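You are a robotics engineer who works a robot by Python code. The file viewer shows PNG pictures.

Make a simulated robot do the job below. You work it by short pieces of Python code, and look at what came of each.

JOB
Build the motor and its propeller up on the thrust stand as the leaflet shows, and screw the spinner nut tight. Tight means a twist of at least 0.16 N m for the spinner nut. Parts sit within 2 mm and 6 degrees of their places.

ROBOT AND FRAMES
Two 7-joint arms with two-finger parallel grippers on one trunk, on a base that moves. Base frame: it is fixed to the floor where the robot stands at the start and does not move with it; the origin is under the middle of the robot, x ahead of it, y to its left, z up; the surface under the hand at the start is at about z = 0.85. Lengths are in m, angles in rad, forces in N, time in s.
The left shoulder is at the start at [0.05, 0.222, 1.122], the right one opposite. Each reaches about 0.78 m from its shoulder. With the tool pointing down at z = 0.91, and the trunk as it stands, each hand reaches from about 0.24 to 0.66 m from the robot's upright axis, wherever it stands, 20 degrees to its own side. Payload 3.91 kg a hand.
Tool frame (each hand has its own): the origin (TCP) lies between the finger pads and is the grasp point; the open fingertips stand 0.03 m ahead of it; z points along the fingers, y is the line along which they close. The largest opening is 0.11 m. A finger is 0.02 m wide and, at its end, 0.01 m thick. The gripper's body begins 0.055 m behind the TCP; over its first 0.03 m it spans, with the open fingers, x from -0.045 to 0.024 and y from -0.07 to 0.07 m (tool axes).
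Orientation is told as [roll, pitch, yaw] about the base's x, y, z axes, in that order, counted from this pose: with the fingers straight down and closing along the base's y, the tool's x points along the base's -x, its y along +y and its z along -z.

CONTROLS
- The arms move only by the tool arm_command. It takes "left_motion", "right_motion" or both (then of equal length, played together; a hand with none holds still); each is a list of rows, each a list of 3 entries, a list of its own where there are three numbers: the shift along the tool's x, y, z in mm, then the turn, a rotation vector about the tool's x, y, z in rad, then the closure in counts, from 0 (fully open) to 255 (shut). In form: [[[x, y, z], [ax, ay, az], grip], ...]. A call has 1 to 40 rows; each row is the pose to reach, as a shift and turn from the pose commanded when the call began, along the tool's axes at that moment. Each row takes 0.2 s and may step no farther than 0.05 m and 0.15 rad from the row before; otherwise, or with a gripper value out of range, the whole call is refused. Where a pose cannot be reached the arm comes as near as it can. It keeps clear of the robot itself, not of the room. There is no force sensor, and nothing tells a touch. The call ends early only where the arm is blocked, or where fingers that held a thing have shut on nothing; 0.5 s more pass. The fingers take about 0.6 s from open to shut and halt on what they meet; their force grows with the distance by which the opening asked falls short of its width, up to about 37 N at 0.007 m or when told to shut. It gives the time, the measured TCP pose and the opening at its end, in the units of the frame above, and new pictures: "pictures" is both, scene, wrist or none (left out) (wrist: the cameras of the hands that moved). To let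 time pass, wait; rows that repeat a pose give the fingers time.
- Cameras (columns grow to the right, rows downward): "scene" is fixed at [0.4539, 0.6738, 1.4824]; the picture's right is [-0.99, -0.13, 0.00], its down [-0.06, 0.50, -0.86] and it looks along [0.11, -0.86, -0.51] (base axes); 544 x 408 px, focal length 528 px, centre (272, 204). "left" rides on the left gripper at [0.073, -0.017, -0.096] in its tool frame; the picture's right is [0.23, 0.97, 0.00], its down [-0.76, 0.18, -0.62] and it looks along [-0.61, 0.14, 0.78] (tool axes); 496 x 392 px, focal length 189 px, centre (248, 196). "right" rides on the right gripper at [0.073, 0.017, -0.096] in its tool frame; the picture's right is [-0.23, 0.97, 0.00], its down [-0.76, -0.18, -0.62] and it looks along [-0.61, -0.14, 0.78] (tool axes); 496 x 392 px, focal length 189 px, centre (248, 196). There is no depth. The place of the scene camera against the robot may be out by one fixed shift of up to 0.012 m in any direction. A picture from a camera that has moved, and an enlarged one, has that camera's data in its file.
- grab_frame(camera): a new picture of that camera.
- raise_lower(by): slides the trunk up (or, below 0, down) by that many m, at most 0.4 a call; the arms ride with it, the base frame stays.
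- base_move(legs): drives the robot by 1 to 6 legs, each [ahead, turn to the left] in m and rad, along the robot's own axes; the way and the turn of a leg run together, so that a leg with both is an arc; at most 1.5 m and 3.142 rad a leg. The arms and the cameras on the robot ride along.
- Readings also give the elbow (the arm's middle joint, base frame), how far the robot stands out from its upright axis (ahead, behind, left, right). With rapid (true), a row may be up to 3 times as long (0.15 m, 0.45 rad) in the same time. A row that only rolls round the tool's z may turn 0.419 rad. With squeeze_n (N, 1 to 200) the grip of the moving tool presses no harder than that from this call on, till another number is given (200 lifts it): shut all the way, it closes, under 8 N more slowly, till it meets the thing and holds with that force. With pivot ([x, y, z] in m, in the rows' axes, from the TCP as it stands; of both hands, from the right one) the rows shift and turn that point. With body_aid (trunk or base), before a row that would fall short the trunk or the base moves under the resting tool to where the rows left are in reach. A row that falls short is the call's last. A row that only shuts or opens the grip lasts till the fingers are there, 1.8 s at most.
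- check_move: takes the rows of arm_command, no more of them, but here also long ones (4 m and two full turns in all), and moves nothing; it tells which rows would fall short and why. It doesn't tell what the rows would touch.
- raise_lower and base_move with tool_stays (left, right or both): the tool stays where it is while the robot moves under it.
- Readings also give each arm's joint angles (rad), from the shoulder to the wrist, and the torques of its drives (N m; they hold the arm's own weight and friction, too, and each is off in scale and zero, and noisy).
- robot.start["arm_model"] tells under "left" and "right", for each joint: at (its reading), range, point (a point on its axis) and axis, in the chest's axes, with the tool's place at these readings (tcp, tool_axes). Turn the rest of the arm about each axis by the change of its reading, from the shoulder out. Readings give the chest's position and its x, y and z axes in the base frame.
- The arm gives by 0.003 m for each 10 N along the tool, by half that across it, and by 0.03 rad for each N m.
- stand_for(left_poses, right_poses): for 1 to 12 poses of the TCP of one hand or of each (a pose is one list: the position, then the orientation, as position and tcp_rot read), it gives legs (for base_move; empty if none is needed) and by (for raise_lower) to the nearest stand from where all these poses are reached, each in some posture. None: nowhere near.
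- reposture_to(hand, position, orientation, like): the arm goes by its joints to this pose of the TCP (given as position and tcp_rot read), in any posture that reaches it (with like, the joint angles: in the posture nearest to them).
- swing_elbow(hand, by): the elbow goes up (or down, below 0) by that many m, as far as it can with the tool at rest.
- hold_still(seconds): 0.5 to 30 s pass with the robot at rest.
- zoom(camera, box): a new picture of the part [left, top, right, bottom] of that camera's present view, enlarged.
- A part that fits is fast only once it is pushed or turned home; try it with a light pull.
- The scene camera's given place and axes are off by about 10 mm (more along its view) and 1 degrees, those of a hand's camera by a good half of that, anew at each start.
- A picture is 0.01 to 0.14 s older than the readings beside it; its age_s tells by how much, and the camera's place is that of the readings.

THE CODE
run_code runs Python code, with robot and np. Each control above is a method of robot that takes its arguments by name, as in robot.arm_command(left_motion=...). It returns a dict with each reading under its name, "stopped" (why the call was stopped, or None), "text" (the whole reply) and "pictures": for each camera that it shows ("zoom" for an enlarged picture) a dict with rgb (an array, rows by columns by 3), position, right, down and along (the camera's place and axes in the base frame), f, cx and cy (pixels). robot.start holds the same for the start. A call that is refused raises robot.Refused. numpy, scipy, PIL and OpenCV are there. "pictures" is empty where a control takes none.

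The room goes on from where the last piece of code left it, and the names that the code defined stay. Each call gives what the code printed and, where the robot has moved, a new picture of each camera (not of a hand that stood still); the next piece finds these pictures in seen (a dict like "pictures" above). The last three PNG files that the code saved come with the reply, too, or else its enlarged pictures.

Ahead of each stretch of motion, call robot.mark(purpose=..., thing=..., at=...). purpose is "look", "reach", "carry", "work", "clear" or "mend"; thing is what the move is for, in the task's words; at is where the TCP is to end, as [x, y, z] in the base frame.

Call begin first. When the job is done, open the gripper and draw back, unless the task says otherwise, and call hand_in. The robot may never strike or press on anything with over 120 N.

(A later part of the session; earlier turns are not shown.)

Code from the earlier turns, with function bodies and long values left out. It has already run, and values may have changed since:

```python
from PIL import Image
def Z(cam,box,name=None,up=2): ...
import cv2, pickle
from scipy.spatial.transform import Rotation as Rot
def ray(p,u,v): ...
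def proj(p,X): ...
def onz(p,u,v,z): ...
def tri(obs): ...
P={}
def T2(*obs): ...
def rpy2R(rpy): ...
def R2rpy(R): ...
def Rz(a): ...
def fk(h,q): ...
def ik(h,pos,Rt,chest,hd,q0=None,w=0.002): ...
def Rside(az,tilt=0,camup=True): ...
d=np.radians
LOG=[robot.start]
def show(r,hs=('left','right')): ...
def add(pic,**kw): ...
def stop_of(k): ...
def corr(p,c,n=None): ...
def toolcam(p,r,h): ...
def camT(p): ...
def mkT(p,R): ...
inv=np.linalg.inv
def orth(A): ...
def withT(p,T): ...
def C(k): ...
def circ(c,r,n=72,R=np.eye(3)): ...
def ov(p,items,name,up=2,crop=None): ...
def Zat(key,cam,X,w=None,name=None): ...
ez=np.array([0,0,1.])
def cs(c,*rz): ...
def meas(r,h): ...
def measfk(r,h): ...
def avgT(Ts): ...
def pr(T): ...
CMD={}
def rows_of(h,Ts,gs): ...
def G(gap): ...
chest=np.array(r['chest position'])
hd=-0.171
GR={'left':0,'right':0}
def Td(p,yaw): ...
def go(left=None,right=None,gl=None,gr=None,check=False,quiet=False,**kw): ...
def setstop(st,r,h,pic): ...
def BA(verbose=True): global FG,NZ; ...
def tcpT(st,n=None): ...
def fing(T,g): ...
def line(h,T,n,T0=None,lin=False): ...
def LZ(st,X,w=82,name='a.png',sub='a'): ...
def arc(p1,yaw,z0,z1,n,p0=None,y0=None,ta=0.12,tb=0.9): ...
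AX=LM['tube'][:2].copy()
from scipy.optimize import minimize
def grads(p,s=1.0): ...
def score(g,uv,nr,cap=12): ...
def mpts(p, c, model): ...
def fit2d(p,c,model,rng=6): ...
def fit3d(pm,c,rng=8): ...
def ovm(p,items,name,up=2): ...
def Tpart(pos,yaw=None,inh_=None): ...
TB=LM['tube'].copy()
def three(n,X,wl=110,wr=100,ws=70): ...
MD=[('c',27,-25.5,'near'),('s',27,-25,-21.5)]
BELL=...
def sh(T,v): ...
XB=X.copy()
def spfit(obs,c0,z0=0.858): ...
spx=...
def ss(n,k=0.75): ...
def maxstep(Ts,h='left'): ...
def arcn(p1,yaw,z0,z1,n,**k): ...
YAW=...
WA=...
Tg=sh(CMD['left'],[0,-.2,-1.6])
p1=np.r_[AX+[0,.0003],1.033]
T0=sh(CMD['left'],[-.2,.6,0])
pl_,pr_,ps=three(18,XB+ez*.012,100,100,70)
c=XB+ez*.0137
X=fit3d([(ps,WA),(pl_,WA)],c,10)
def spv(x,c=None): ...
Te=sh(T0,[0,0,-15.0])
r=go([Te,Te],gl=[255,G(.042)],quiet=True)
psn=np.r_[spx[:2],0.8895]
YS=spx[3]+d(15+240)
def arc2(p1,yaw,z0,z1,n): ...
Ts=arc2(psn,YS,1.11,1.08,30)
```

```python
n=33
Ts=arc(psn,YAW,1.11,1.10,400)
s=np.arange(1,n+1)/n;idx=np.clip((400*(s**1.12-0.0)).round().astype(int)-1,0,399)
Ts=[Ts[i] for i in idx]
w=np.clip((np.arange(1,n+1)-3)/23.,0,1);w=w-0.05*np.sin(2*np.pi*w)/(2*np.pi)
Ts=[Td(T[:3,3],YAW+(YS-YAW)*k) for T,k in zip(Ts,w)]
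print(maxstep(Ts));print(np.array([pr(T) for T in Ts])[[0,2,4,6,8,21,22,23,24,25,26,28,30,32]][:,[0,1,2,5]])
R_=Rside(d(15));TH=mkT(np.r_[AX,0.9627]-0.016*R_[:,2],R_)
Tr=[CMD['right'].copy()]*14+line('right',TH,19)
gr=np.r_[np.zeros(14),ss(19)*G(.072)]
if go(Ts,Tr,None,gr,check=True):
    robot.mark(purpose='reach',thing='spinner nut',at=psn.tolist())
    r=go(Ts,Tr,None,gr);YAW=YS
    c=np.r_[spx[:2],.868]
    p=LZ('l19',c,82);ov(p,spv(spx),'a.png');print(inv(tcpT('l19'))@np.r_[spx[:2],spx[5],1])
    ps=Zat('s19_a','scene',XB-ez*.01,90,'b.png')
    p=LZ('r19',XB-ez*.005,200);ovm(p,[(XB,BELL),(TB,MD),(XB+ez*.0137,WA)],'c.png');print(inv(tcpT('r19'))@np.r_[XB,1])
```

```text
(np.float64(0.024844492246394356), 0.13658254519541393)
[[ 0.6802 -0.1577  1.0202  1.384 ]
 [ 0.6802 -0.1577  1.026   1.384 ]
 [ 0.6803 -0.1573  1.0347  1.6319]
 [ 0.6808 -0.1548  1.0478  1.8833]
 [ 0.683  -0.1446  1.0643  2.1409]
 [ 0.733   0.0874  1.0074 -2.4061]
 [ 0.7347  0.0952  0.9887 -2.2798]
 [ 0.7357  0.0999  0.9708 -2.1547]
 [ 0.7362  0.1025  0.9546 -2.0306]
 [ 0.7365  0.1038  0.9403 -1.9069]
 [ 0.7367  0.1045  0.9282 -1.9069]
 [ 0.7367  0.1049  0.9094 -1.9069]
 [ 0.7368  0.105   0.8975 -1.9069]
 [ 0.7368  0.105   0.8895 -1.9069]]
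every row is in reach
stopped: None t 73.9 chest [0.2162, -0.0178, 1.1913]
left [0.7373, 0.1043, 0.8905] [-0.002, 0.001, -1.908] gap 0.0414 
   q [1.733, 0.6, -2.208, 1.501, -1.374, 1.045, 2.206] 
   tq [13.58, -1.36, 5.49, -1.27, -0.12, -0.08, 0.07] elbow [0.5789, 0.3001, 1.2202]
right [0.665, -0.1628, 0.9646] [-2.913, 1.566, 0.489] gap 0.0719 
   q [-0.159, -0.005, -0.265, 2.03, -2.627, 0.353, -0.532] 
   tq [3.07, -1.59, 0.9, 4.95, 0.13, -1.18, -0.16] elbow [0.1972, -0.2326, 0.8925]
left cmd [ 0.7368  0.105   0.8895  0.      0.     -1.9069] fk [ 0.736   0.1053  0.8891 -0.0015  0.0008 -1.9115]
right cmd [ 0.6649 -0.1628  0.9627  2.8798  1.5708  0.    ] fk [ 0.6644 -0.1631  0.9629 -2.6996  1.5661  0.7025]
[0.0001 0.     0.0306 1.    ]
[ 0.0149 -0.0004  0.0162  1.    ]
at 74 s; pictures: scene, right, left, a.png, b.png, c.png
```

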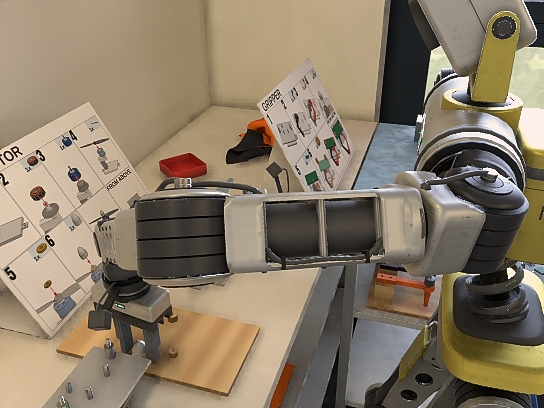

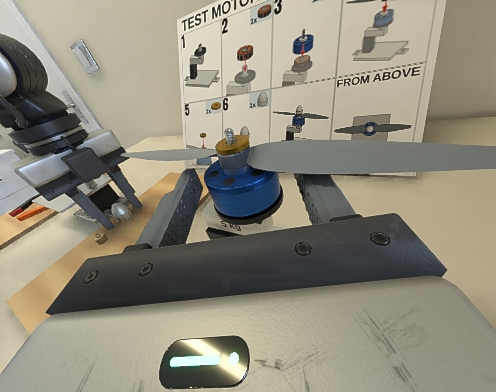

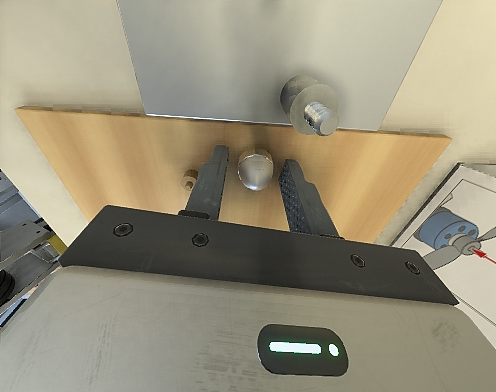

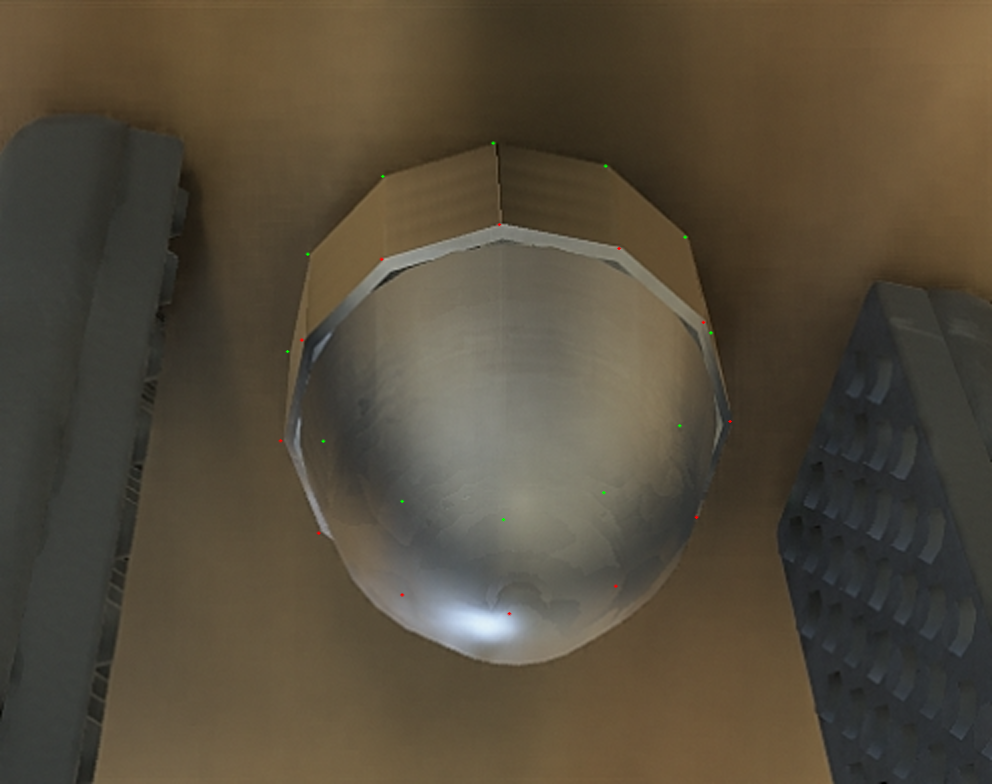

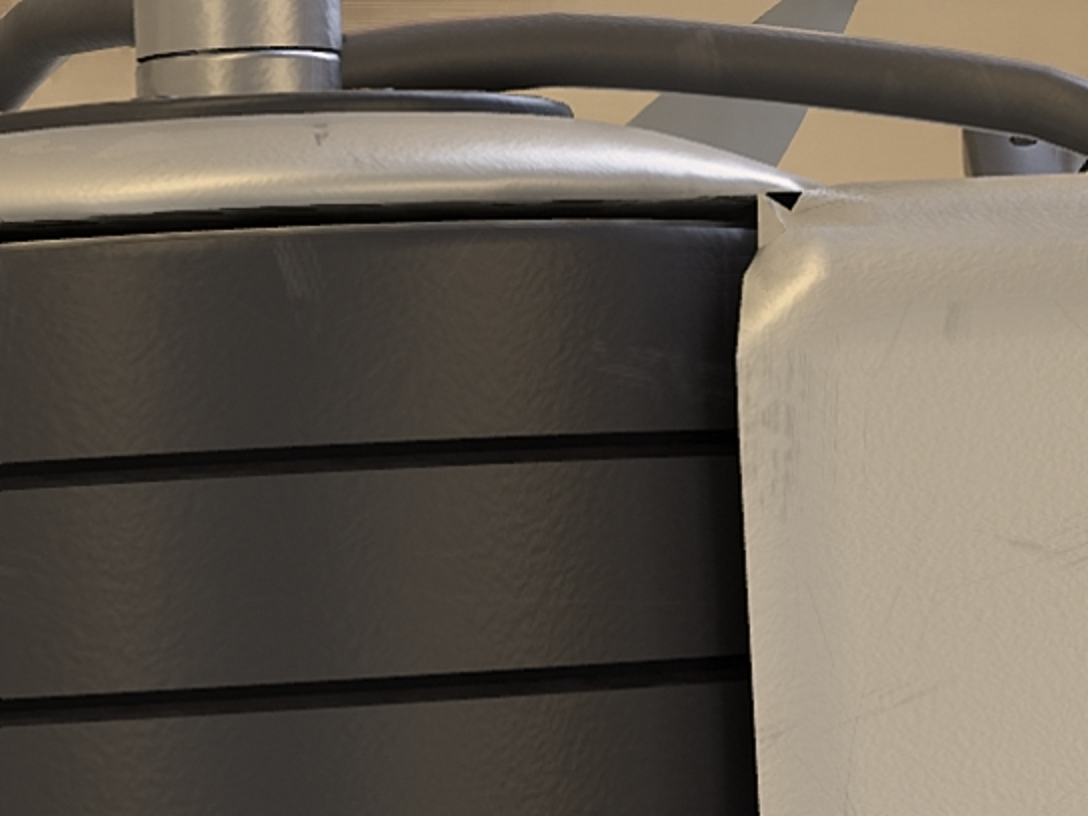

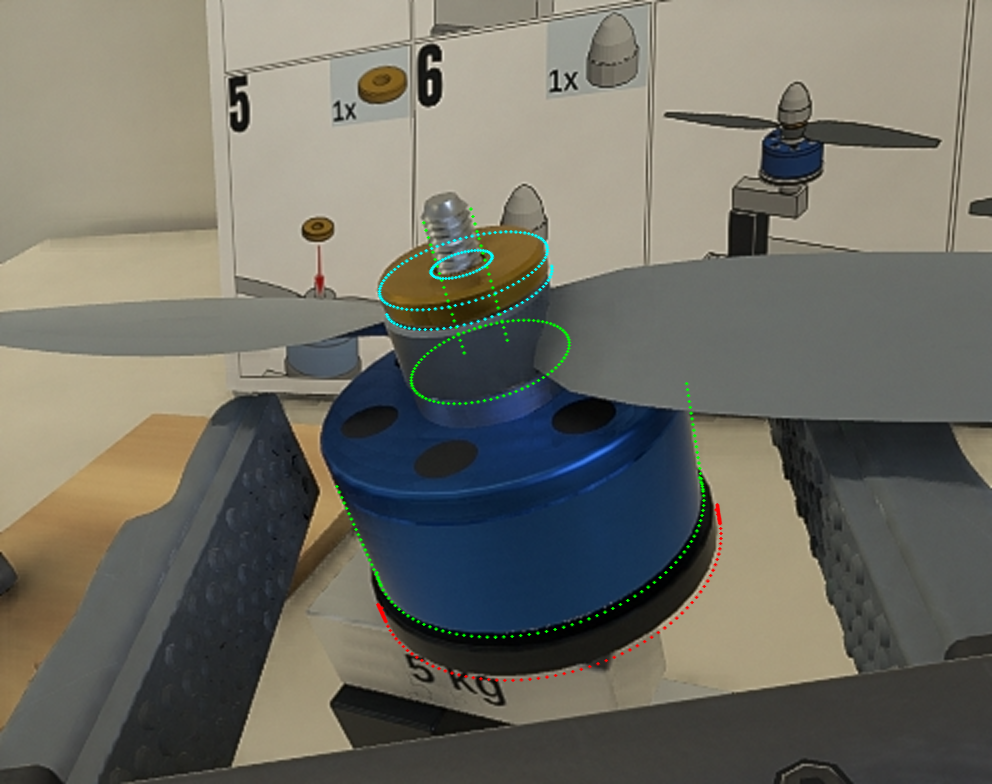

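```python
q=fit2d(C('r19_a'),TB,MD,8);Xd=onz(C('r19_a'),*proj(q,TB-ez*.0255),TB[2]-.0255);dy=(inv(tcpT('r19'))@np.r_[Xd,1])[1];print(dy)
TH2=CMD['right']@mkT([-.0005,dy,0],np.eye(3))
robot.mark(purpose='reach',thing='spinner nut',at=psn.tolist())
r=go([CMD['left']]*2,[TH2,TH2],[G(.036),255],[G(.062),255])
p1=np.r_[AX+[0,.0004],1.0355]
Ts=arcn(p1,d(270),1.15,1.10,20,ta=.3)
if 0.023<r['left_finger_gap']<0.028 and go(Ts,check=True):
    robot.mark(purpose='carry',thing='spinner nut',at=p1.tolist())
    r=go(Ts);YAW=d(270)
    pl_,pr_,ps=three(20,XB+ez*.022,100,130,70)
    for k,nm in (('l20_a','a.png'),('r20_a','b.png'),('s20_a','c.png')):
        x=spx.copy();x[3]+=YAW-YS
        ov(C(k),spv(x,(tcpT('l20')@[0,0,.0306,1])[:3])+cs(XB,(11,13.1),(2,21.7),(25.4,-4.7)),nm)
```

```text
2d shift px [-1.57 -2.82] score 0.752
-0.0007580619404912448
stopped: None t 75.4 chest [0.2164, -0.0178, 1.1913]
left [0.7376, 0.1044, 0.8905] [-0.002, 0.001, -1.908] gap 0.0256 
   q [1.733, 0.6, -2.208, 1.499, -1.374, 1.045, 2.206] 
   tq [13.44, -0.41, 5.4, -1.32, -0.07, -0.01, 0.05] elbow [0.5789, 0.3001, 1.2202]
right [0.6641, -0.1626, 0.963] [-2.932, 1.564, 0.467] gap 0.0497 
   q [-0.157, 0.007, -0.276, 2.028, -2.655, 0.34, -0.497] 
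   tq [2.52, -0.95, 0.44, 5.35, 0.16, -1.16, -0.17] elbow [0.1993, -0.2385, 0.8959]
left cmd [ 0.7368  0.105   0.8895  0.      0.     -1.9069] fk [ 0.7369  0.1056  0.8892 -0.0007  0.0014 -1.9098]
right cmd [ 0.6647 -0.162   0.9622  2.8798  1.5708  0.    ] fk [ 0.6644 -0.1625  0.9625 -2.9703  1.5643  0.4299]
rows 20
every row is in reach
stopped: None t 79.8 chest [0.2165, -0.0178, 1.1911]
left [0.6796, -0.1577, 1.0357] [0.002, 0.005, -1.577] gap 0.0256 
   q [1.922, -0.082, -2.009, 1.134, -1.045, 1.333, 2.81] 
   tq [13.67, 1.38, 4.77, -3.32, -0.04, -0.02, 0.03] elbow [0.574, 0.1016, 1.2852]
left cmd [ 0.6804 -0.1582  1.0355  0.      0.     -1.5708] fk [ 0.6798 -0.1578  1.0355  0.0015  0.0045 -1.5755]
at 80 s; pictures: scene, right, left, a.png, b.png, c.png
```

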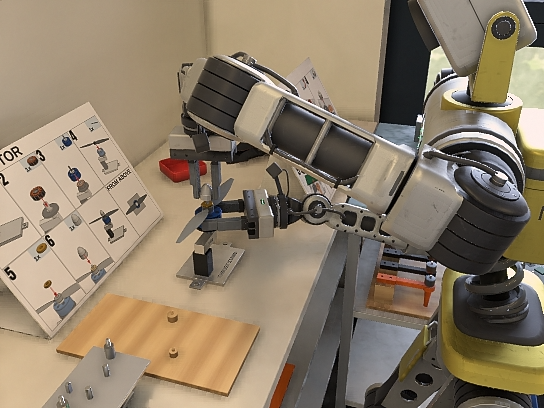

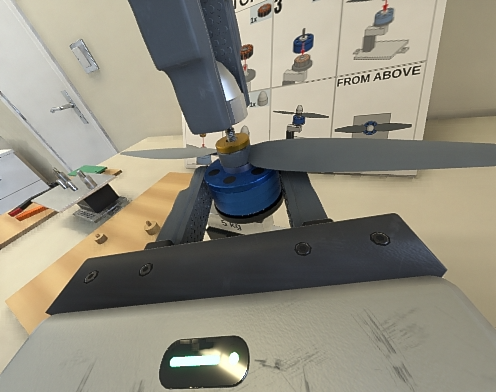

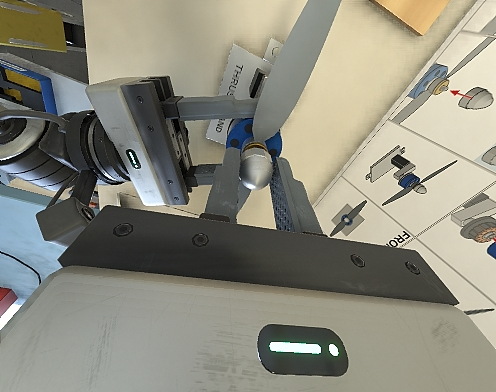

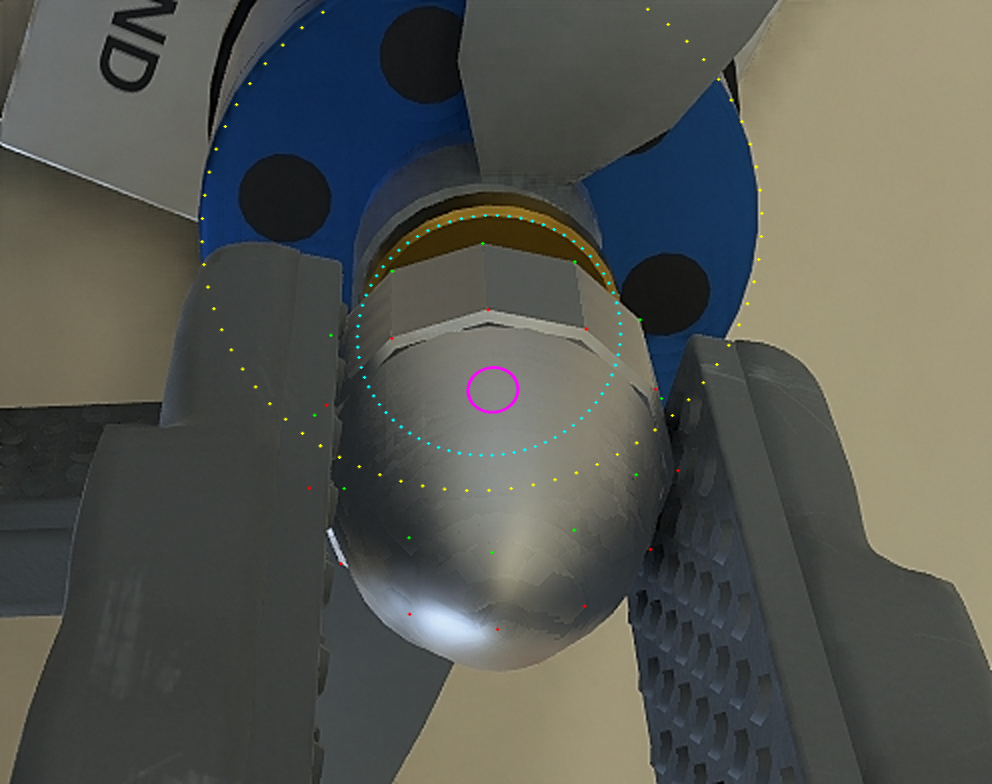

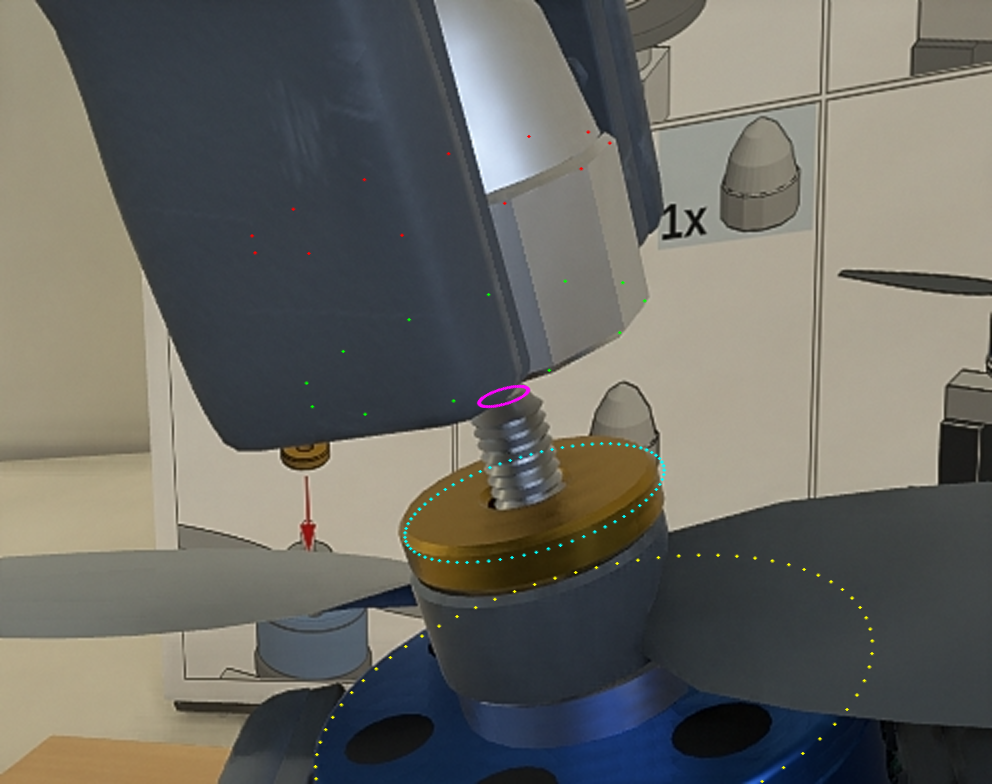

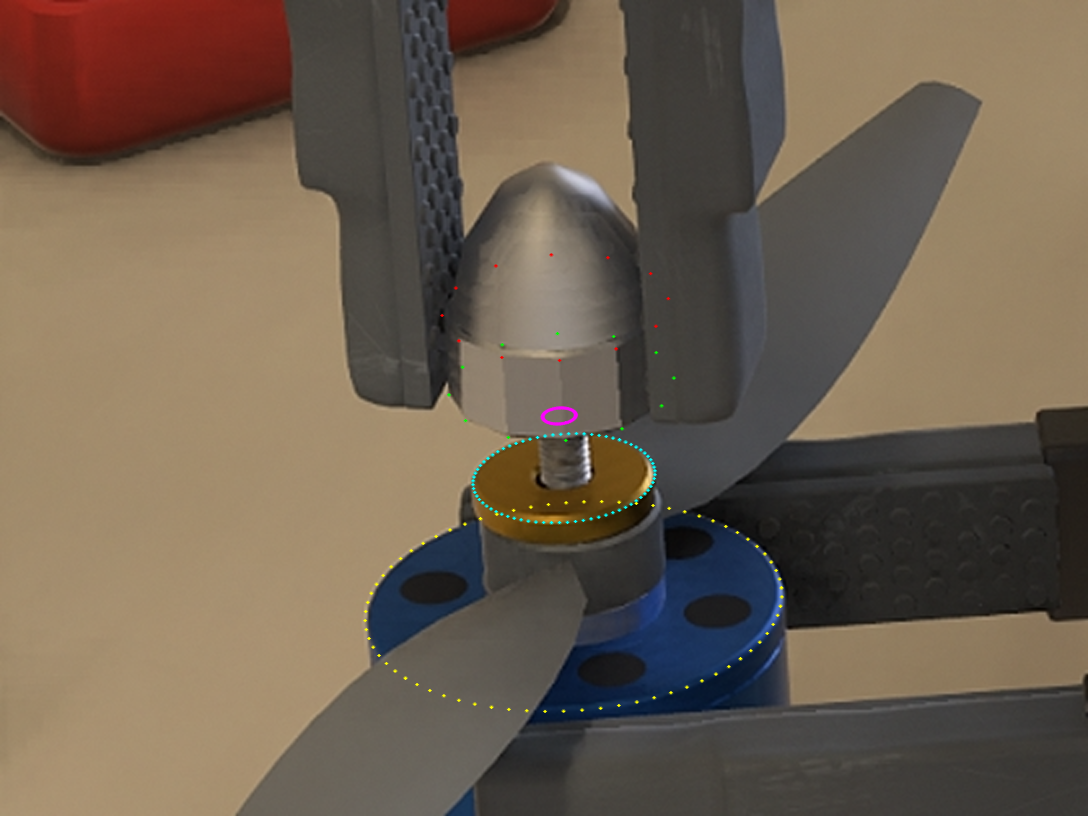

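```python
MSH=[('s',2.75,15.3,19.3)]
XS=fit3d([(C('s20_a'),[('s',2.9,14.5,18.5),('c',25.4,-4.7,'all')]),(C('r20_a'),MSH+[('c',11,0,(-60,60)),('c',11,-4,(-60,60))])],XB,4);print((XS-XB)*1000)
x=spfit([(C('r20_a'),1,[(505,204),(581,170),(611,143)]),(C('r20_a'),0,[(552,369),(621,334),(649,298)]),(C('s20_a'),1,[(459,340),(501,356),(559,358),(617,347)]),(C('s20_a'),0,[(468,420),(508,434),(566,437),(621,427)])],AX,1.005)
sx,_=tri([(C('r20_a'),518/2,452/2),(C('s20_a'),565.5/2,452/2)]);print('shaft',(sx-XB)*1000,_)
print('nut',(np.r_[x[:2],x[5]]-XB)*1000,inv(tcpT('l20'))@np.r_[x[:2],x[5],1],pr(tcpT('l20')))
def roll(T0,dyaw,dz,n,k=0.35):
    return [mkT(T0[:3,3]+ez*dz/1000*s,Rz(dyaw*s)@T0[:3,:3]) for s in ss(n,k)]
Tt=sh(CMD['left'],[0,0,-12])
go(line('left',Tt,2)+roll(Tt,-d(330),0,20),check=True)
```

```text
2d shift px [0.97 0.15] score 0.535
  2d shift px [-0.69 -0.44] score 0.476
  tri res mm [0.1 0.1]
[-0.211   0.0617  0.1023]
[ 0.6796 -0.1579  0.0134  0.2496  0.0108  1.005 ] 14.302394835884712 0.5833721404243126
shaft [-0.3642  0.1233 17.0552] [np.float64(0.0002609317967157246), np.float64(0.00026093179671564983)]
nut [-0.8778  0.5594 26.3798] [-0.0003 -0.0001  0.0305  1.    ] [ 0.6796 -0.1578  1.0355  0.0013  0.0052 -1.5765]
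left hand would fall short: row 13, 14, 15, 16, 17, 18, 19, 20, 21, 22 (row 13: joint 3, 7 at its end (1 is at the shoulder); short by 0.001 m and 2.513 rad; another posture of the arm reaches the last pose; with body_aid the robot looks for a place from which the rows are in reach)
at 80 s; pictures: scene
```

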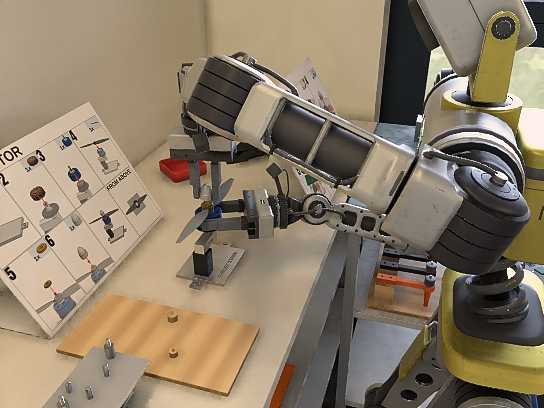

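```python
def rollrows(a,dz,n,g,k=0.35,xy=(0,0)):
    return [[[xy[0]*s,xy[1]*s,dz*s],[0,0,a*s],int(gg)] for s,gg in zip(ss(n,k),np.broadcast_to(g,n))]
def goroll(rows,quiet=False,**kw):
    global YAW
    r=robot.arm_command(left_motion=rows,**kw);LOG.append(r)
    t,a,g=rows[-1];CMD['left']=CMD['left']@mkT(np.array(t)/1000,Rot.from_rotvec(a).as_matrix());GR['left']=g;YAW-=a[2]
    if not quiet: show(r)
    tail=r['text'].split('chest axes')[1].split('\n',1)[1:]
    if tail: print('NOTE',tail)
    return r
CMD['left']=mkT(CMD['left'][:3,3],rpy2R([.001,.004,d(270)-.005]))
T0=Td(CMD['left'][:3,3]+[.0005,-.0004,0],d(270))
robot.mark(purpose='carry',thing='spinner nut',at=sh(T0,[0,0,-7.5])[:3,3].tolist())
r=go([sh(T0,[0,0,-z]) for z in (1.3,3,4.7,6.2,7.5)])
def nutpic(n,names=('a.png','b.png')):
    P['r%d_n'%n]=Z('right',[190,92,280,163],names[0]);P['s%d_n'%n]=Z('scene',[177,178,237,223],names[1])
nutpic(21)
print(robot.check_move(left_motion=rollrows(d(330),6,20,255))['text'])
```

```text
stopped: None t 81.1 chest [0.2163, -0.0178, 1.1911]
left [0.6803, -0.1579, 1.0279] [0.001, -0.003, -1.569] gap 0.0256 
   q [1.909, -0.079, -2.016, 1.141, -1.052, 1.311, 2.819] 
   tq [13.08, 1.43, 4.27, -3.35, -0.14, 0.1, 0.01] elbow [0.5736, 0.1039, 1.2812]
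left cmd [ 0.6809 -0.1586  1.028   0.      0.     -1.5708] fk [ 0.6801 -0.1581  1.0277  0.0013 -0.0038 -1.5689]
every row is in reach
at 81 s; pictures: scene, right, left, a.png, b.png
```

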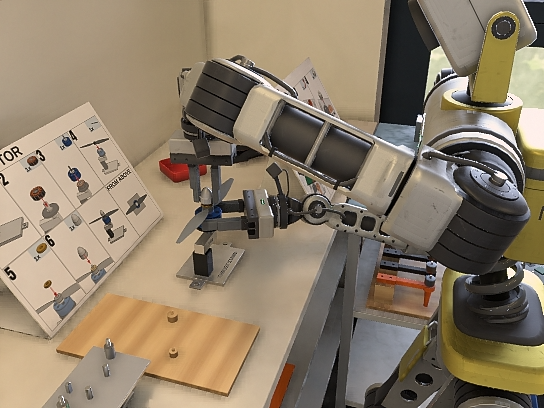

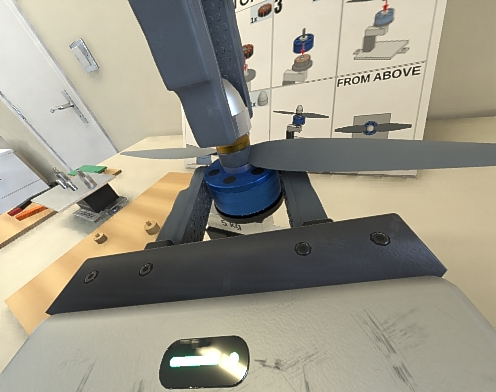

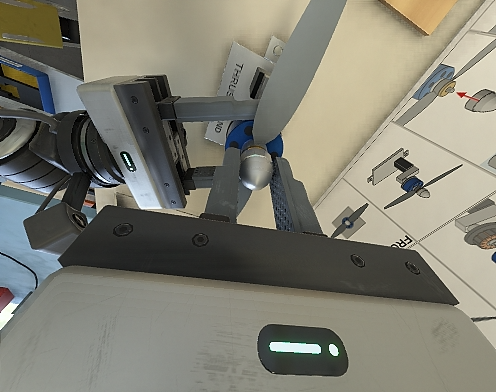

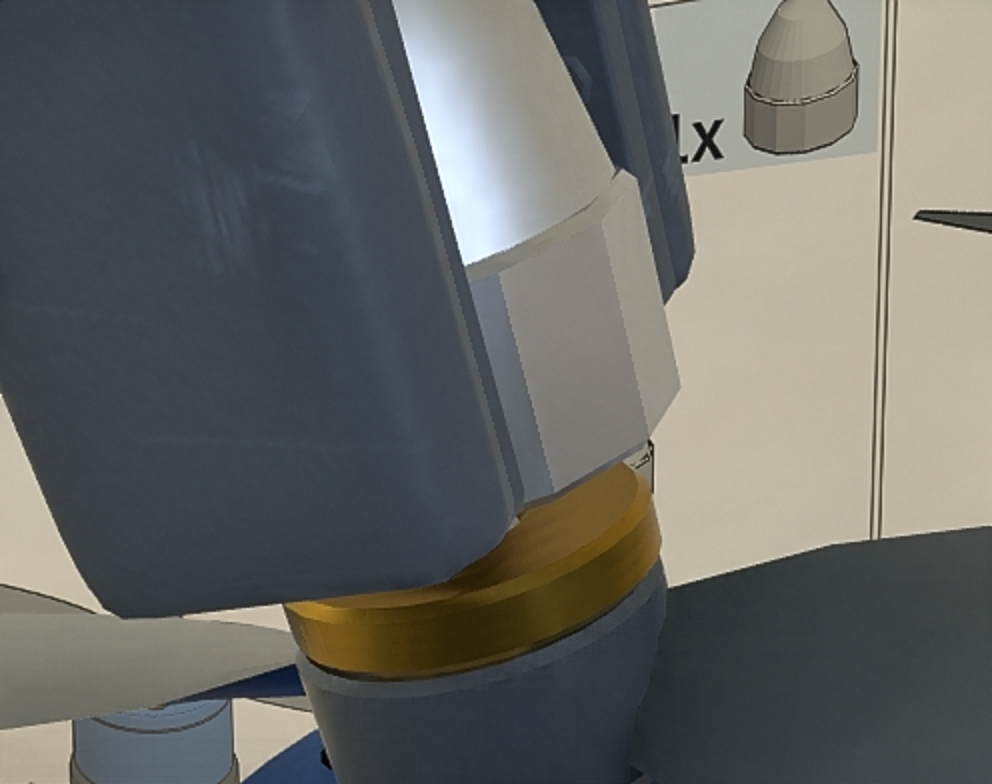

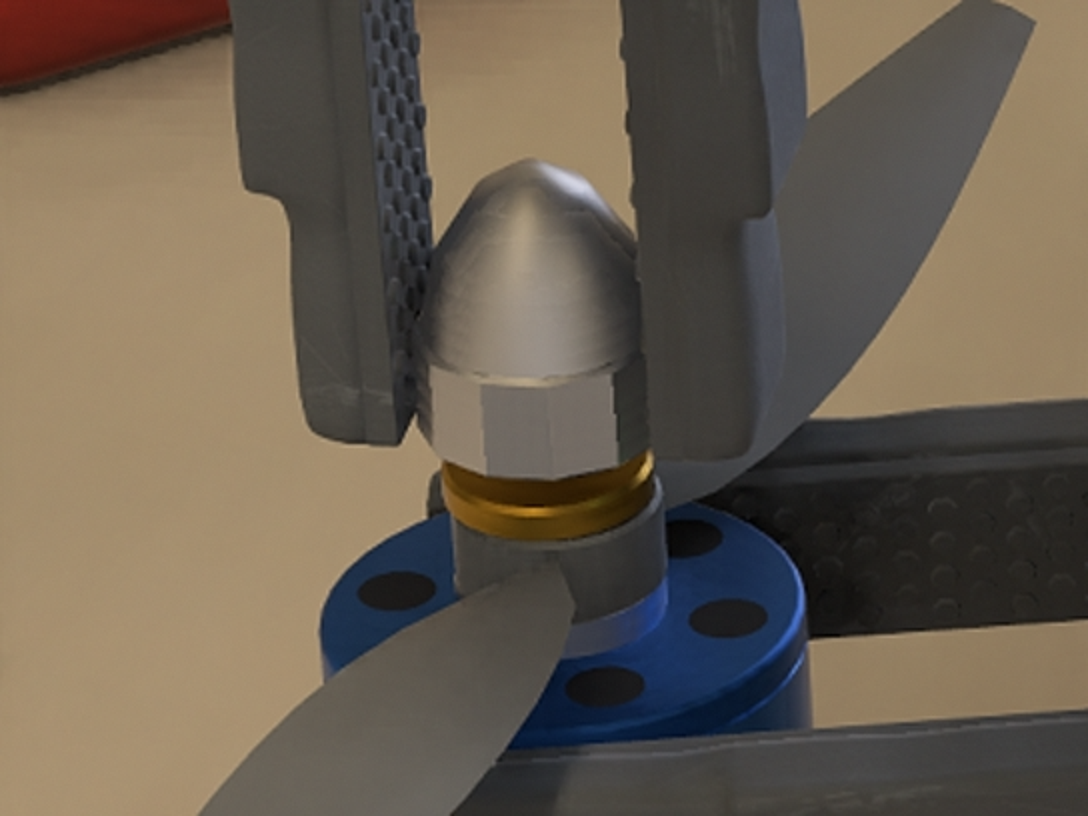

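```python
def nutcams(n):
    return withT(P['r%d_n'%n],camT(C('r20_a'))),C('s%d_n'%n)
def nutpts(p,x):
    # x: cx,cy,zbottom,phase
    t=x[3]+np.arange(13)*np.pi/6;V=np.c_[x[0]+.01345*np.cos(t),x[1]+.01345*np.sin(t),np.full(13,x[2])]
    U=[];N=[]
    def seg(a,b,n):
        u=proj(p,a+np.linspace(.1,.9,n)[:,None]*(b-a));tt=u[-1]-u[0];tt/=np.linalg.norm(tt);U.append(u);N.append(np.tile([-tt[1],tt[0]],(n,1)))
    vis=[((V[i]+V[i+1])/2-np.r_[x[:3]])@(p['position']-V[i])>0 for i in range(12)]
    for i in range(12):
        if vis[i]: seg(V[i],V[i+1],8);seg(V[i]+ez*.0108,V[i+1]+ez*.0108,8)
        if vis[i] or vis[i-1]: seg(V[i],V[i]+ez*.0108,10)
    return np.vstack(U),np.vstack(N)
def nutfit(n,z0,zr=2.5,ph=None,draw=True):
    cams=nutcams(n);gs=[grads(p,1.2) for p in cams]
    def X(v): return np.array([XB[0]+v[0]/1000,XB[1]+v[1]/1000,XB[2]+v[2]/1000,d(v[3]*4)])
    f=lambda v:-sum(score(g,*nutpts(p,X(v)),cap=4) for p,g in zip(cams,gs))
    c=sorted((f([-.3,.1,z,a/4]),z,a) for z in np.arange(z0-zr,z0+zr,.2) for a in (np.arange(0,30,1.5) if ph is None else ph+np.arange(-3,3.1,1.5)))[:4]
    b=min((minimize(f,v,method='Nelder-Mead',options=dict(initial_simplex=np.vstack([v,v+.25*np.eye(4)]),xatol=.01)) for v in [np.array([-.3,.1,z,a/4]) for _,z,a in c]),key=lambda s:s.fun)
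    print('nut dx,dy,z mm',b.x[:3].round(2),'phase',round(b.x[3]*4%30,1),'score',round(-b.fun,3))
    if draw:
        ims=[]
        for p in cams:
            im=cv2.resize(p['rgb'],None,fx=2,fy=2,interpolation=cv2.INTER_CUBIC)
            for u,v in nutpts(p,X(b.x))[0]*2-.5: cv2.circle(im,(int(u*16),int(v*16)),16,(0,255,0),-1,cv2.LINE_AA,4)
            ims.append(im[:784,150:900])
        Image.fromarray(np.hstack(ims)).save('n.png')
    return b.x
nutfit(21,19)
```

```text
nut dx,dy,z mm [-0.2   0.1  18.86] phase 15.9 score 0.859
at 81 s; pictures: n.png
```

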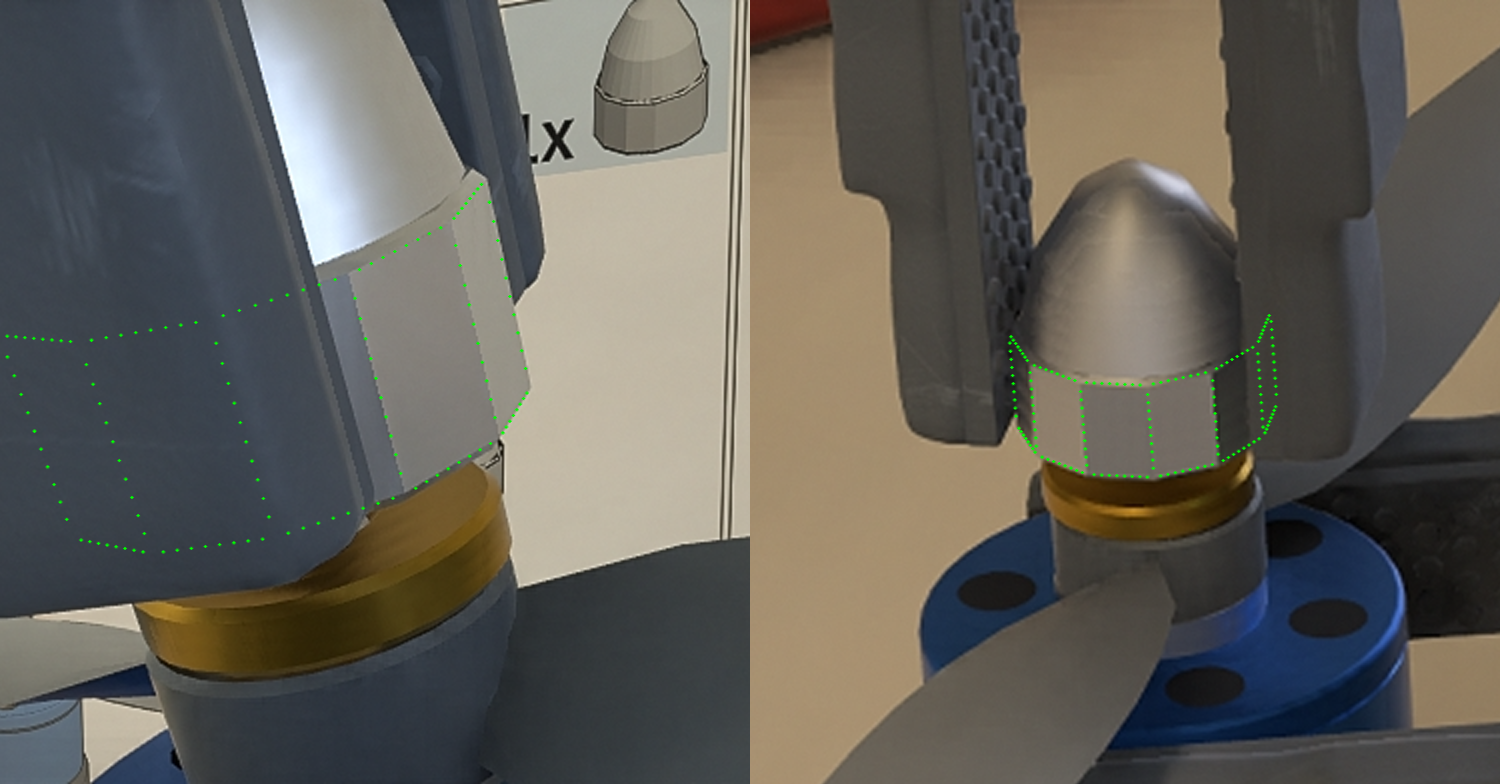

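```python
robot.mark(purpose='carry',thing='spinner nut',at=sh(T0,[0,0,-9.7])[:3,3].tolist())
r=go([sh(T0,[0,0,-z]) for z in (8.7,9.7)])
nutpic(22,(None,None));nutfit(22,17.5)
```

```text
stopped: None t 81.8 chest [0.2161, -0.0176, 1.1911]
left [0.6803, -0.1579, 1.0279] [0.001, -0.003, -1.569] gap 0.0256 
   q [1.908, -0.079, -2.016, 1.14, -1.052, 1.311, 2.819] 
   tq [10.8, 0.94, 3.1, -2.82, -0.31, -0.17, 0.05] elbow [0.5736, 0.1039, 1.2812]
left cmd [ 0.6809 -0.1586  1.0258  0.      0.     -1.5708] fk [ 0.6801 -0.1578  1.0275  0.0009 -0.0041 -1.568 ]
nut dx,dy,z mm [-0.2   0.1  18.85] phase 15.9 score 0.848
at 82 s; pictures: scene, right, n.png
```

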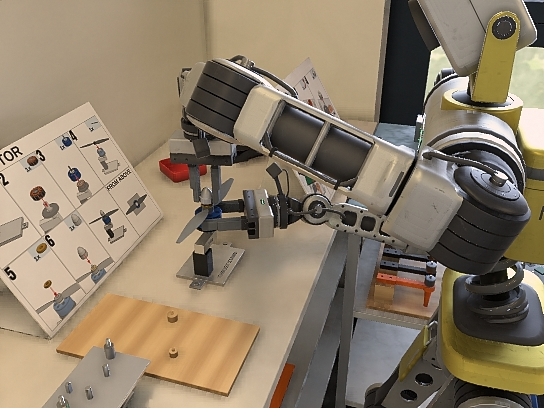

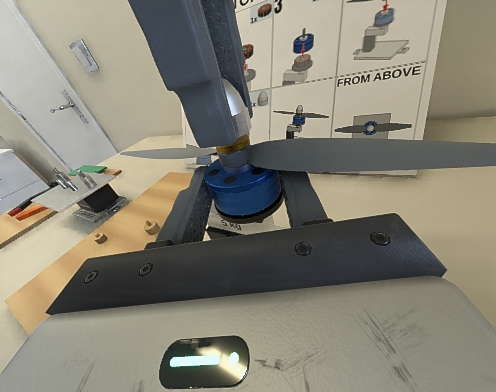

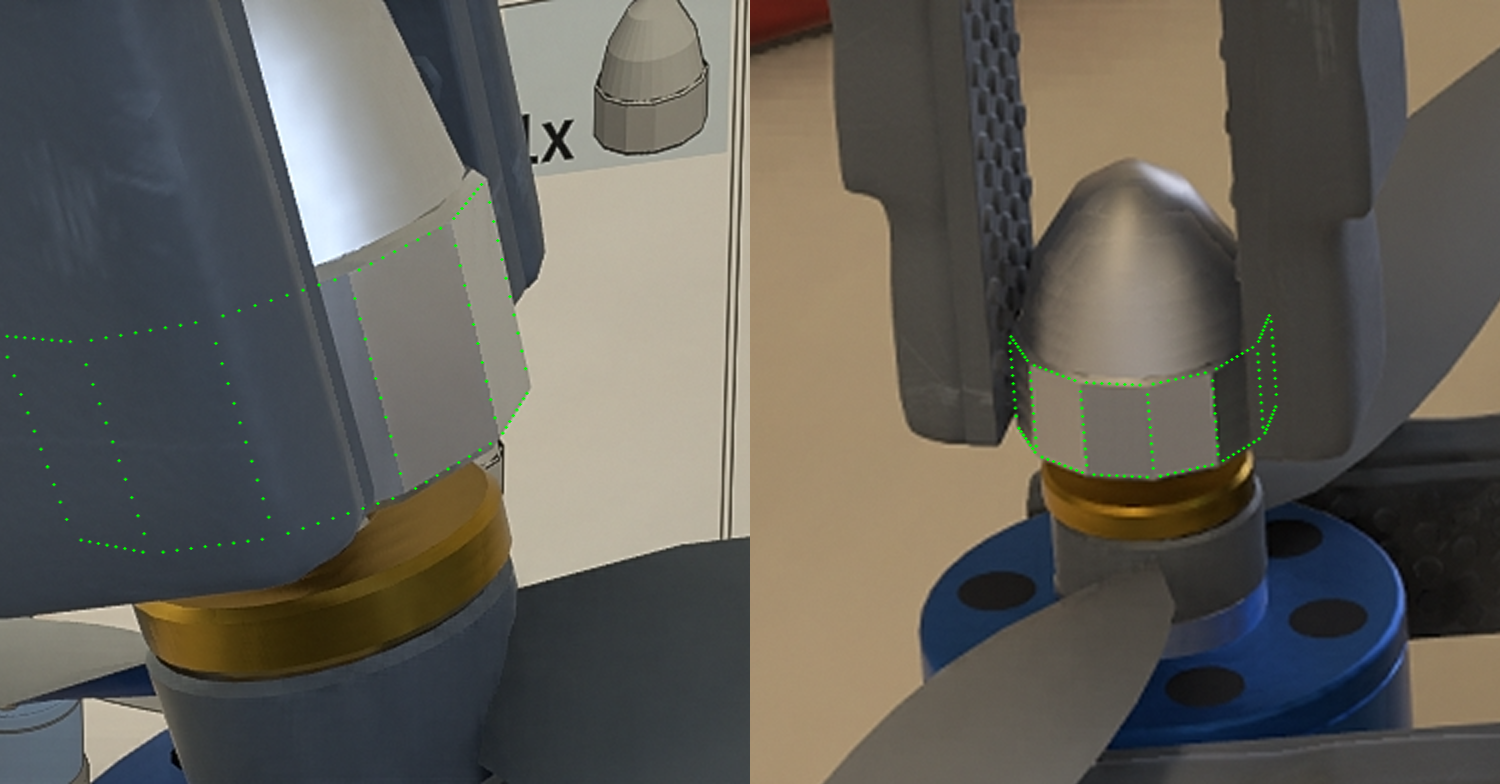

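```python
robot.mark(purpose='work',thing='spinner nut',at=CMD['left'][:3,3].tolist())
try:
    r=goroll(rollrows(d(180),0.3,12,255))
except robot.Refused as e:
    print('refused',e);r=goroll(rollrows(d(180),0,12,255))
nutpic(23,(None,None));nutfit(23,18)
```

```text
stopped: None t 84.6 chest [0.216, -0.0177, 1.1912]
left [0.6803, -0.1583, 1.0274] [0.0, 0.001, 1.58] gap 0.0256 
   q [1.756, -0.033, -1.77, 1.134, -1.314, 1.466, -0.255] 
   tq [11.36, 1.54, 3.85, -0.87, -0.37, -0.14, -0.03] elbow [0.5855, 0.1135, 1.2418]
right [0.6641, -0.1626, 0.9629] [2.918, 1.567, 0.035] gap 0.0497 
   q [-0.157, 0.005, -0.276, 2.026, -2.658, 0.34, -0.499] 
   tq [2.22, -0.51, 0.07, 5.21, 0.33, -1.29, -0.1] elbow [0.1997, -0.238, 0.8952]
nut dx,dy,z mm [-0.19  0.11 18.32] phase 16.2 score 0.848
at 85 s; pictures: scene, right, left, n.png
```

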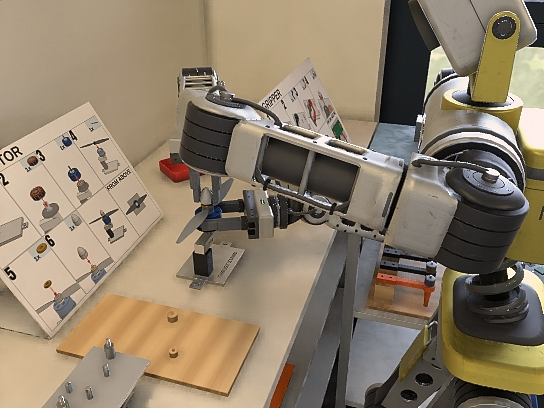

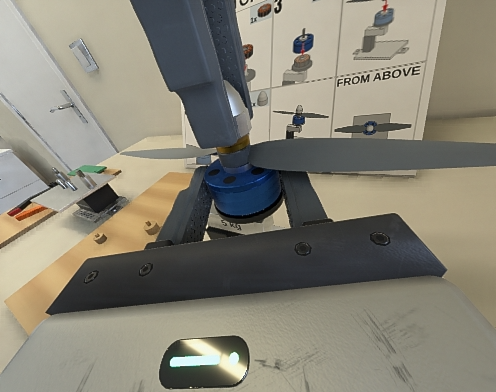

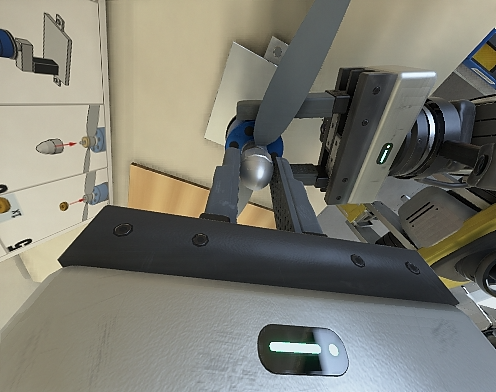

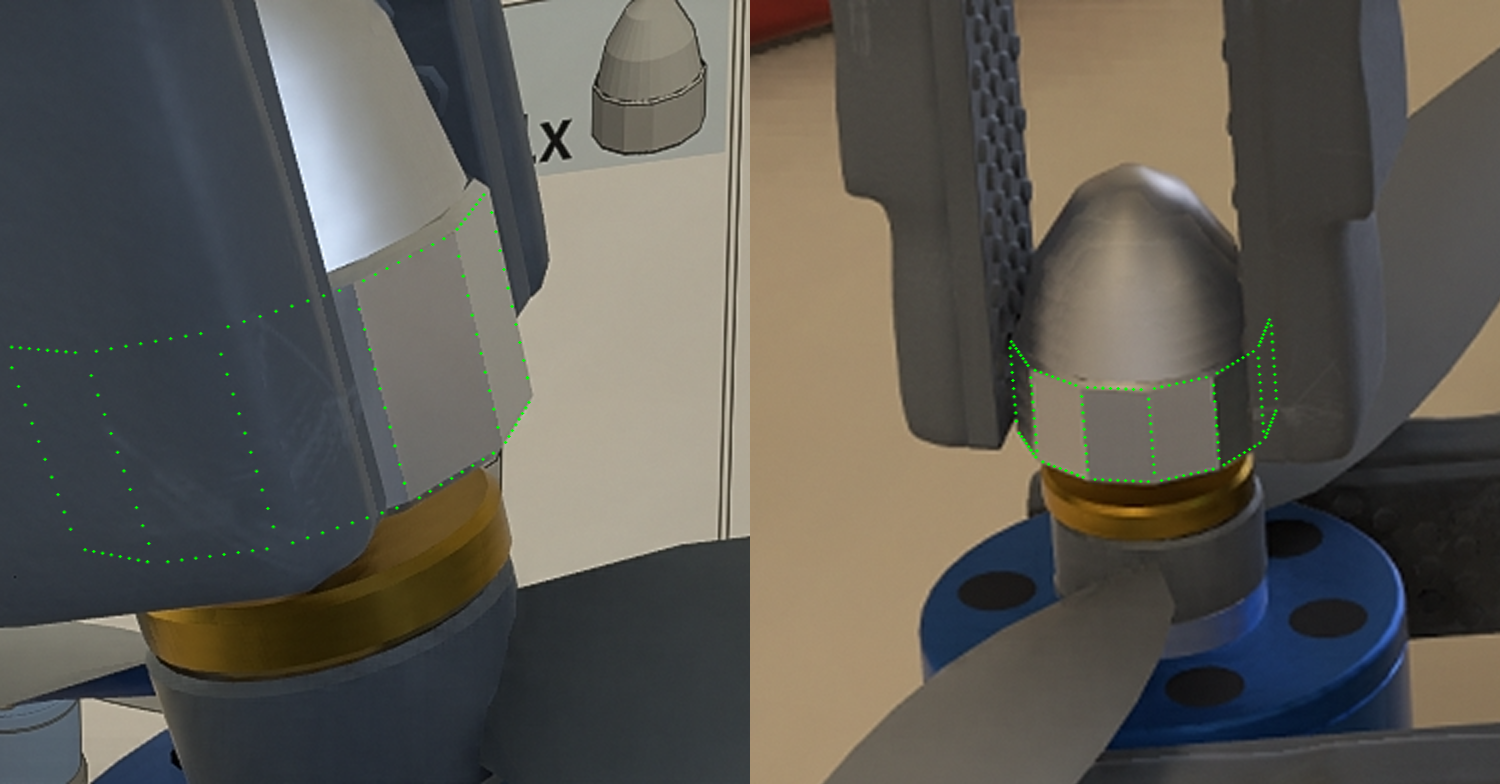

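```python
robot.mark(purpose='work',thing='spinner nut',at=CMD['left'][:3,3].tolist())
rows=rollrows(d(150),-1.2,10,255)
t=robot.check_move(left_motion=rows)['text'];print(t)
assert t.startswith('every')
r=goroll(rows)
nutpic(24,(None,None));v=nutfit(24,17.9,1)
def regrip(a=330):
    g=int(G(.040));n=int(np.ceil(d(a)*1.25/.41))
    rows=[[[0,0,0],[0,0,0],g]]+rollrows(-d(a),0,n,g,k=.25)
    rows+=[[rows[-1][0],rows[-1][1],255]]
    t=robot.check_move(left_motion=rows)['text'];assert t.startswith('every'),t
    robot.mark(purpose='work',thing='spinner nut',at=CMD['left'][:3,3].tolist())
    return goroll(rows)
def stroke(a=330):
    n=int(np.ceil(d(a)*1.25/.39))
    rows=rollrows(d(a),a/360,n,255,k=.25)
    t=robot.check_move(left_motion=rows)['text'];assert t.startswith('every'),t
    robot.mark(purpose='work',thing='spinner nut',at=(CMD['left'][:3,3]-ez*a/360e3).tolist())
    return goroll(rows)
if r['stopped'] is None and abs(v[2]-17.9)<.3:
    r=regrip()
    nutpic(25,(None,None));v=nutfit(25,17.9,1)
```

```text
every row is in reach
stopped: None t 87.0 chest [0.2161, -0.0177, 1.1912]
left [0.6802, -0.158, 1.0268] [-0.004, 0.002, -1.039] gap 0.0256 
   q [1.672, -0.023, -1.639, 1.131, -1.445, 1.552, -2.862] 
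   tq [13.48, 1.0, 5.1, -1.87, -0.65, 0.0, 0.01] elbow [0.5906, 0.1158, 1.2223]
right [0.6642, -0.1626, 0.963] [-2.923, 1.566, 0.476] gap 0.0497 
   q [-0.157, 0.003, -0.274, 2.028, -2.658, 0.347, -0.497] 
   tq [1.89, -1.5, 0.55, 5.2, 0.09, -1.14, -0.18] elbow [0.1997, -0.238, 0.8952]
nut dx,dy,z mm [-0.1   0.17 17.85] phase 16.3 score 0.825
stopped: None t 91.9 chest [0.2162, -0.0177, 1.1914]
left [0.6815, -0.1588, 1.0262] [-0.004, -0.002, -1.564] gap 0.0256 
   q [1.894, -0.079, -2.004, 1.133, -1.066, 1.321, 2.824] 
   tq [13.88, 2.16, 4.67, -3.61, -0.44, -0.14, -0.02] elbow [0.5741, 0.1007, 1.2791]
right [0.6642, -0.1627, 0.963] [-2.925, 1.565, 0.477] gap 0.0497 
   q [-0.157, 0.007, -0.276, 2.026, -2.655, 0.34, -0.497] 
   tq [1.45, -1.54, 0.43, 5.43, 0.01, -1.02, -0.19] elbow [0.2008, -0.2391, 0.8972]
nut dx,dy,z mm [ 0.1   0.13 18.03] phase 15.9 score 0.847
at 92 s; pictures: scene, right, left, n.png
```

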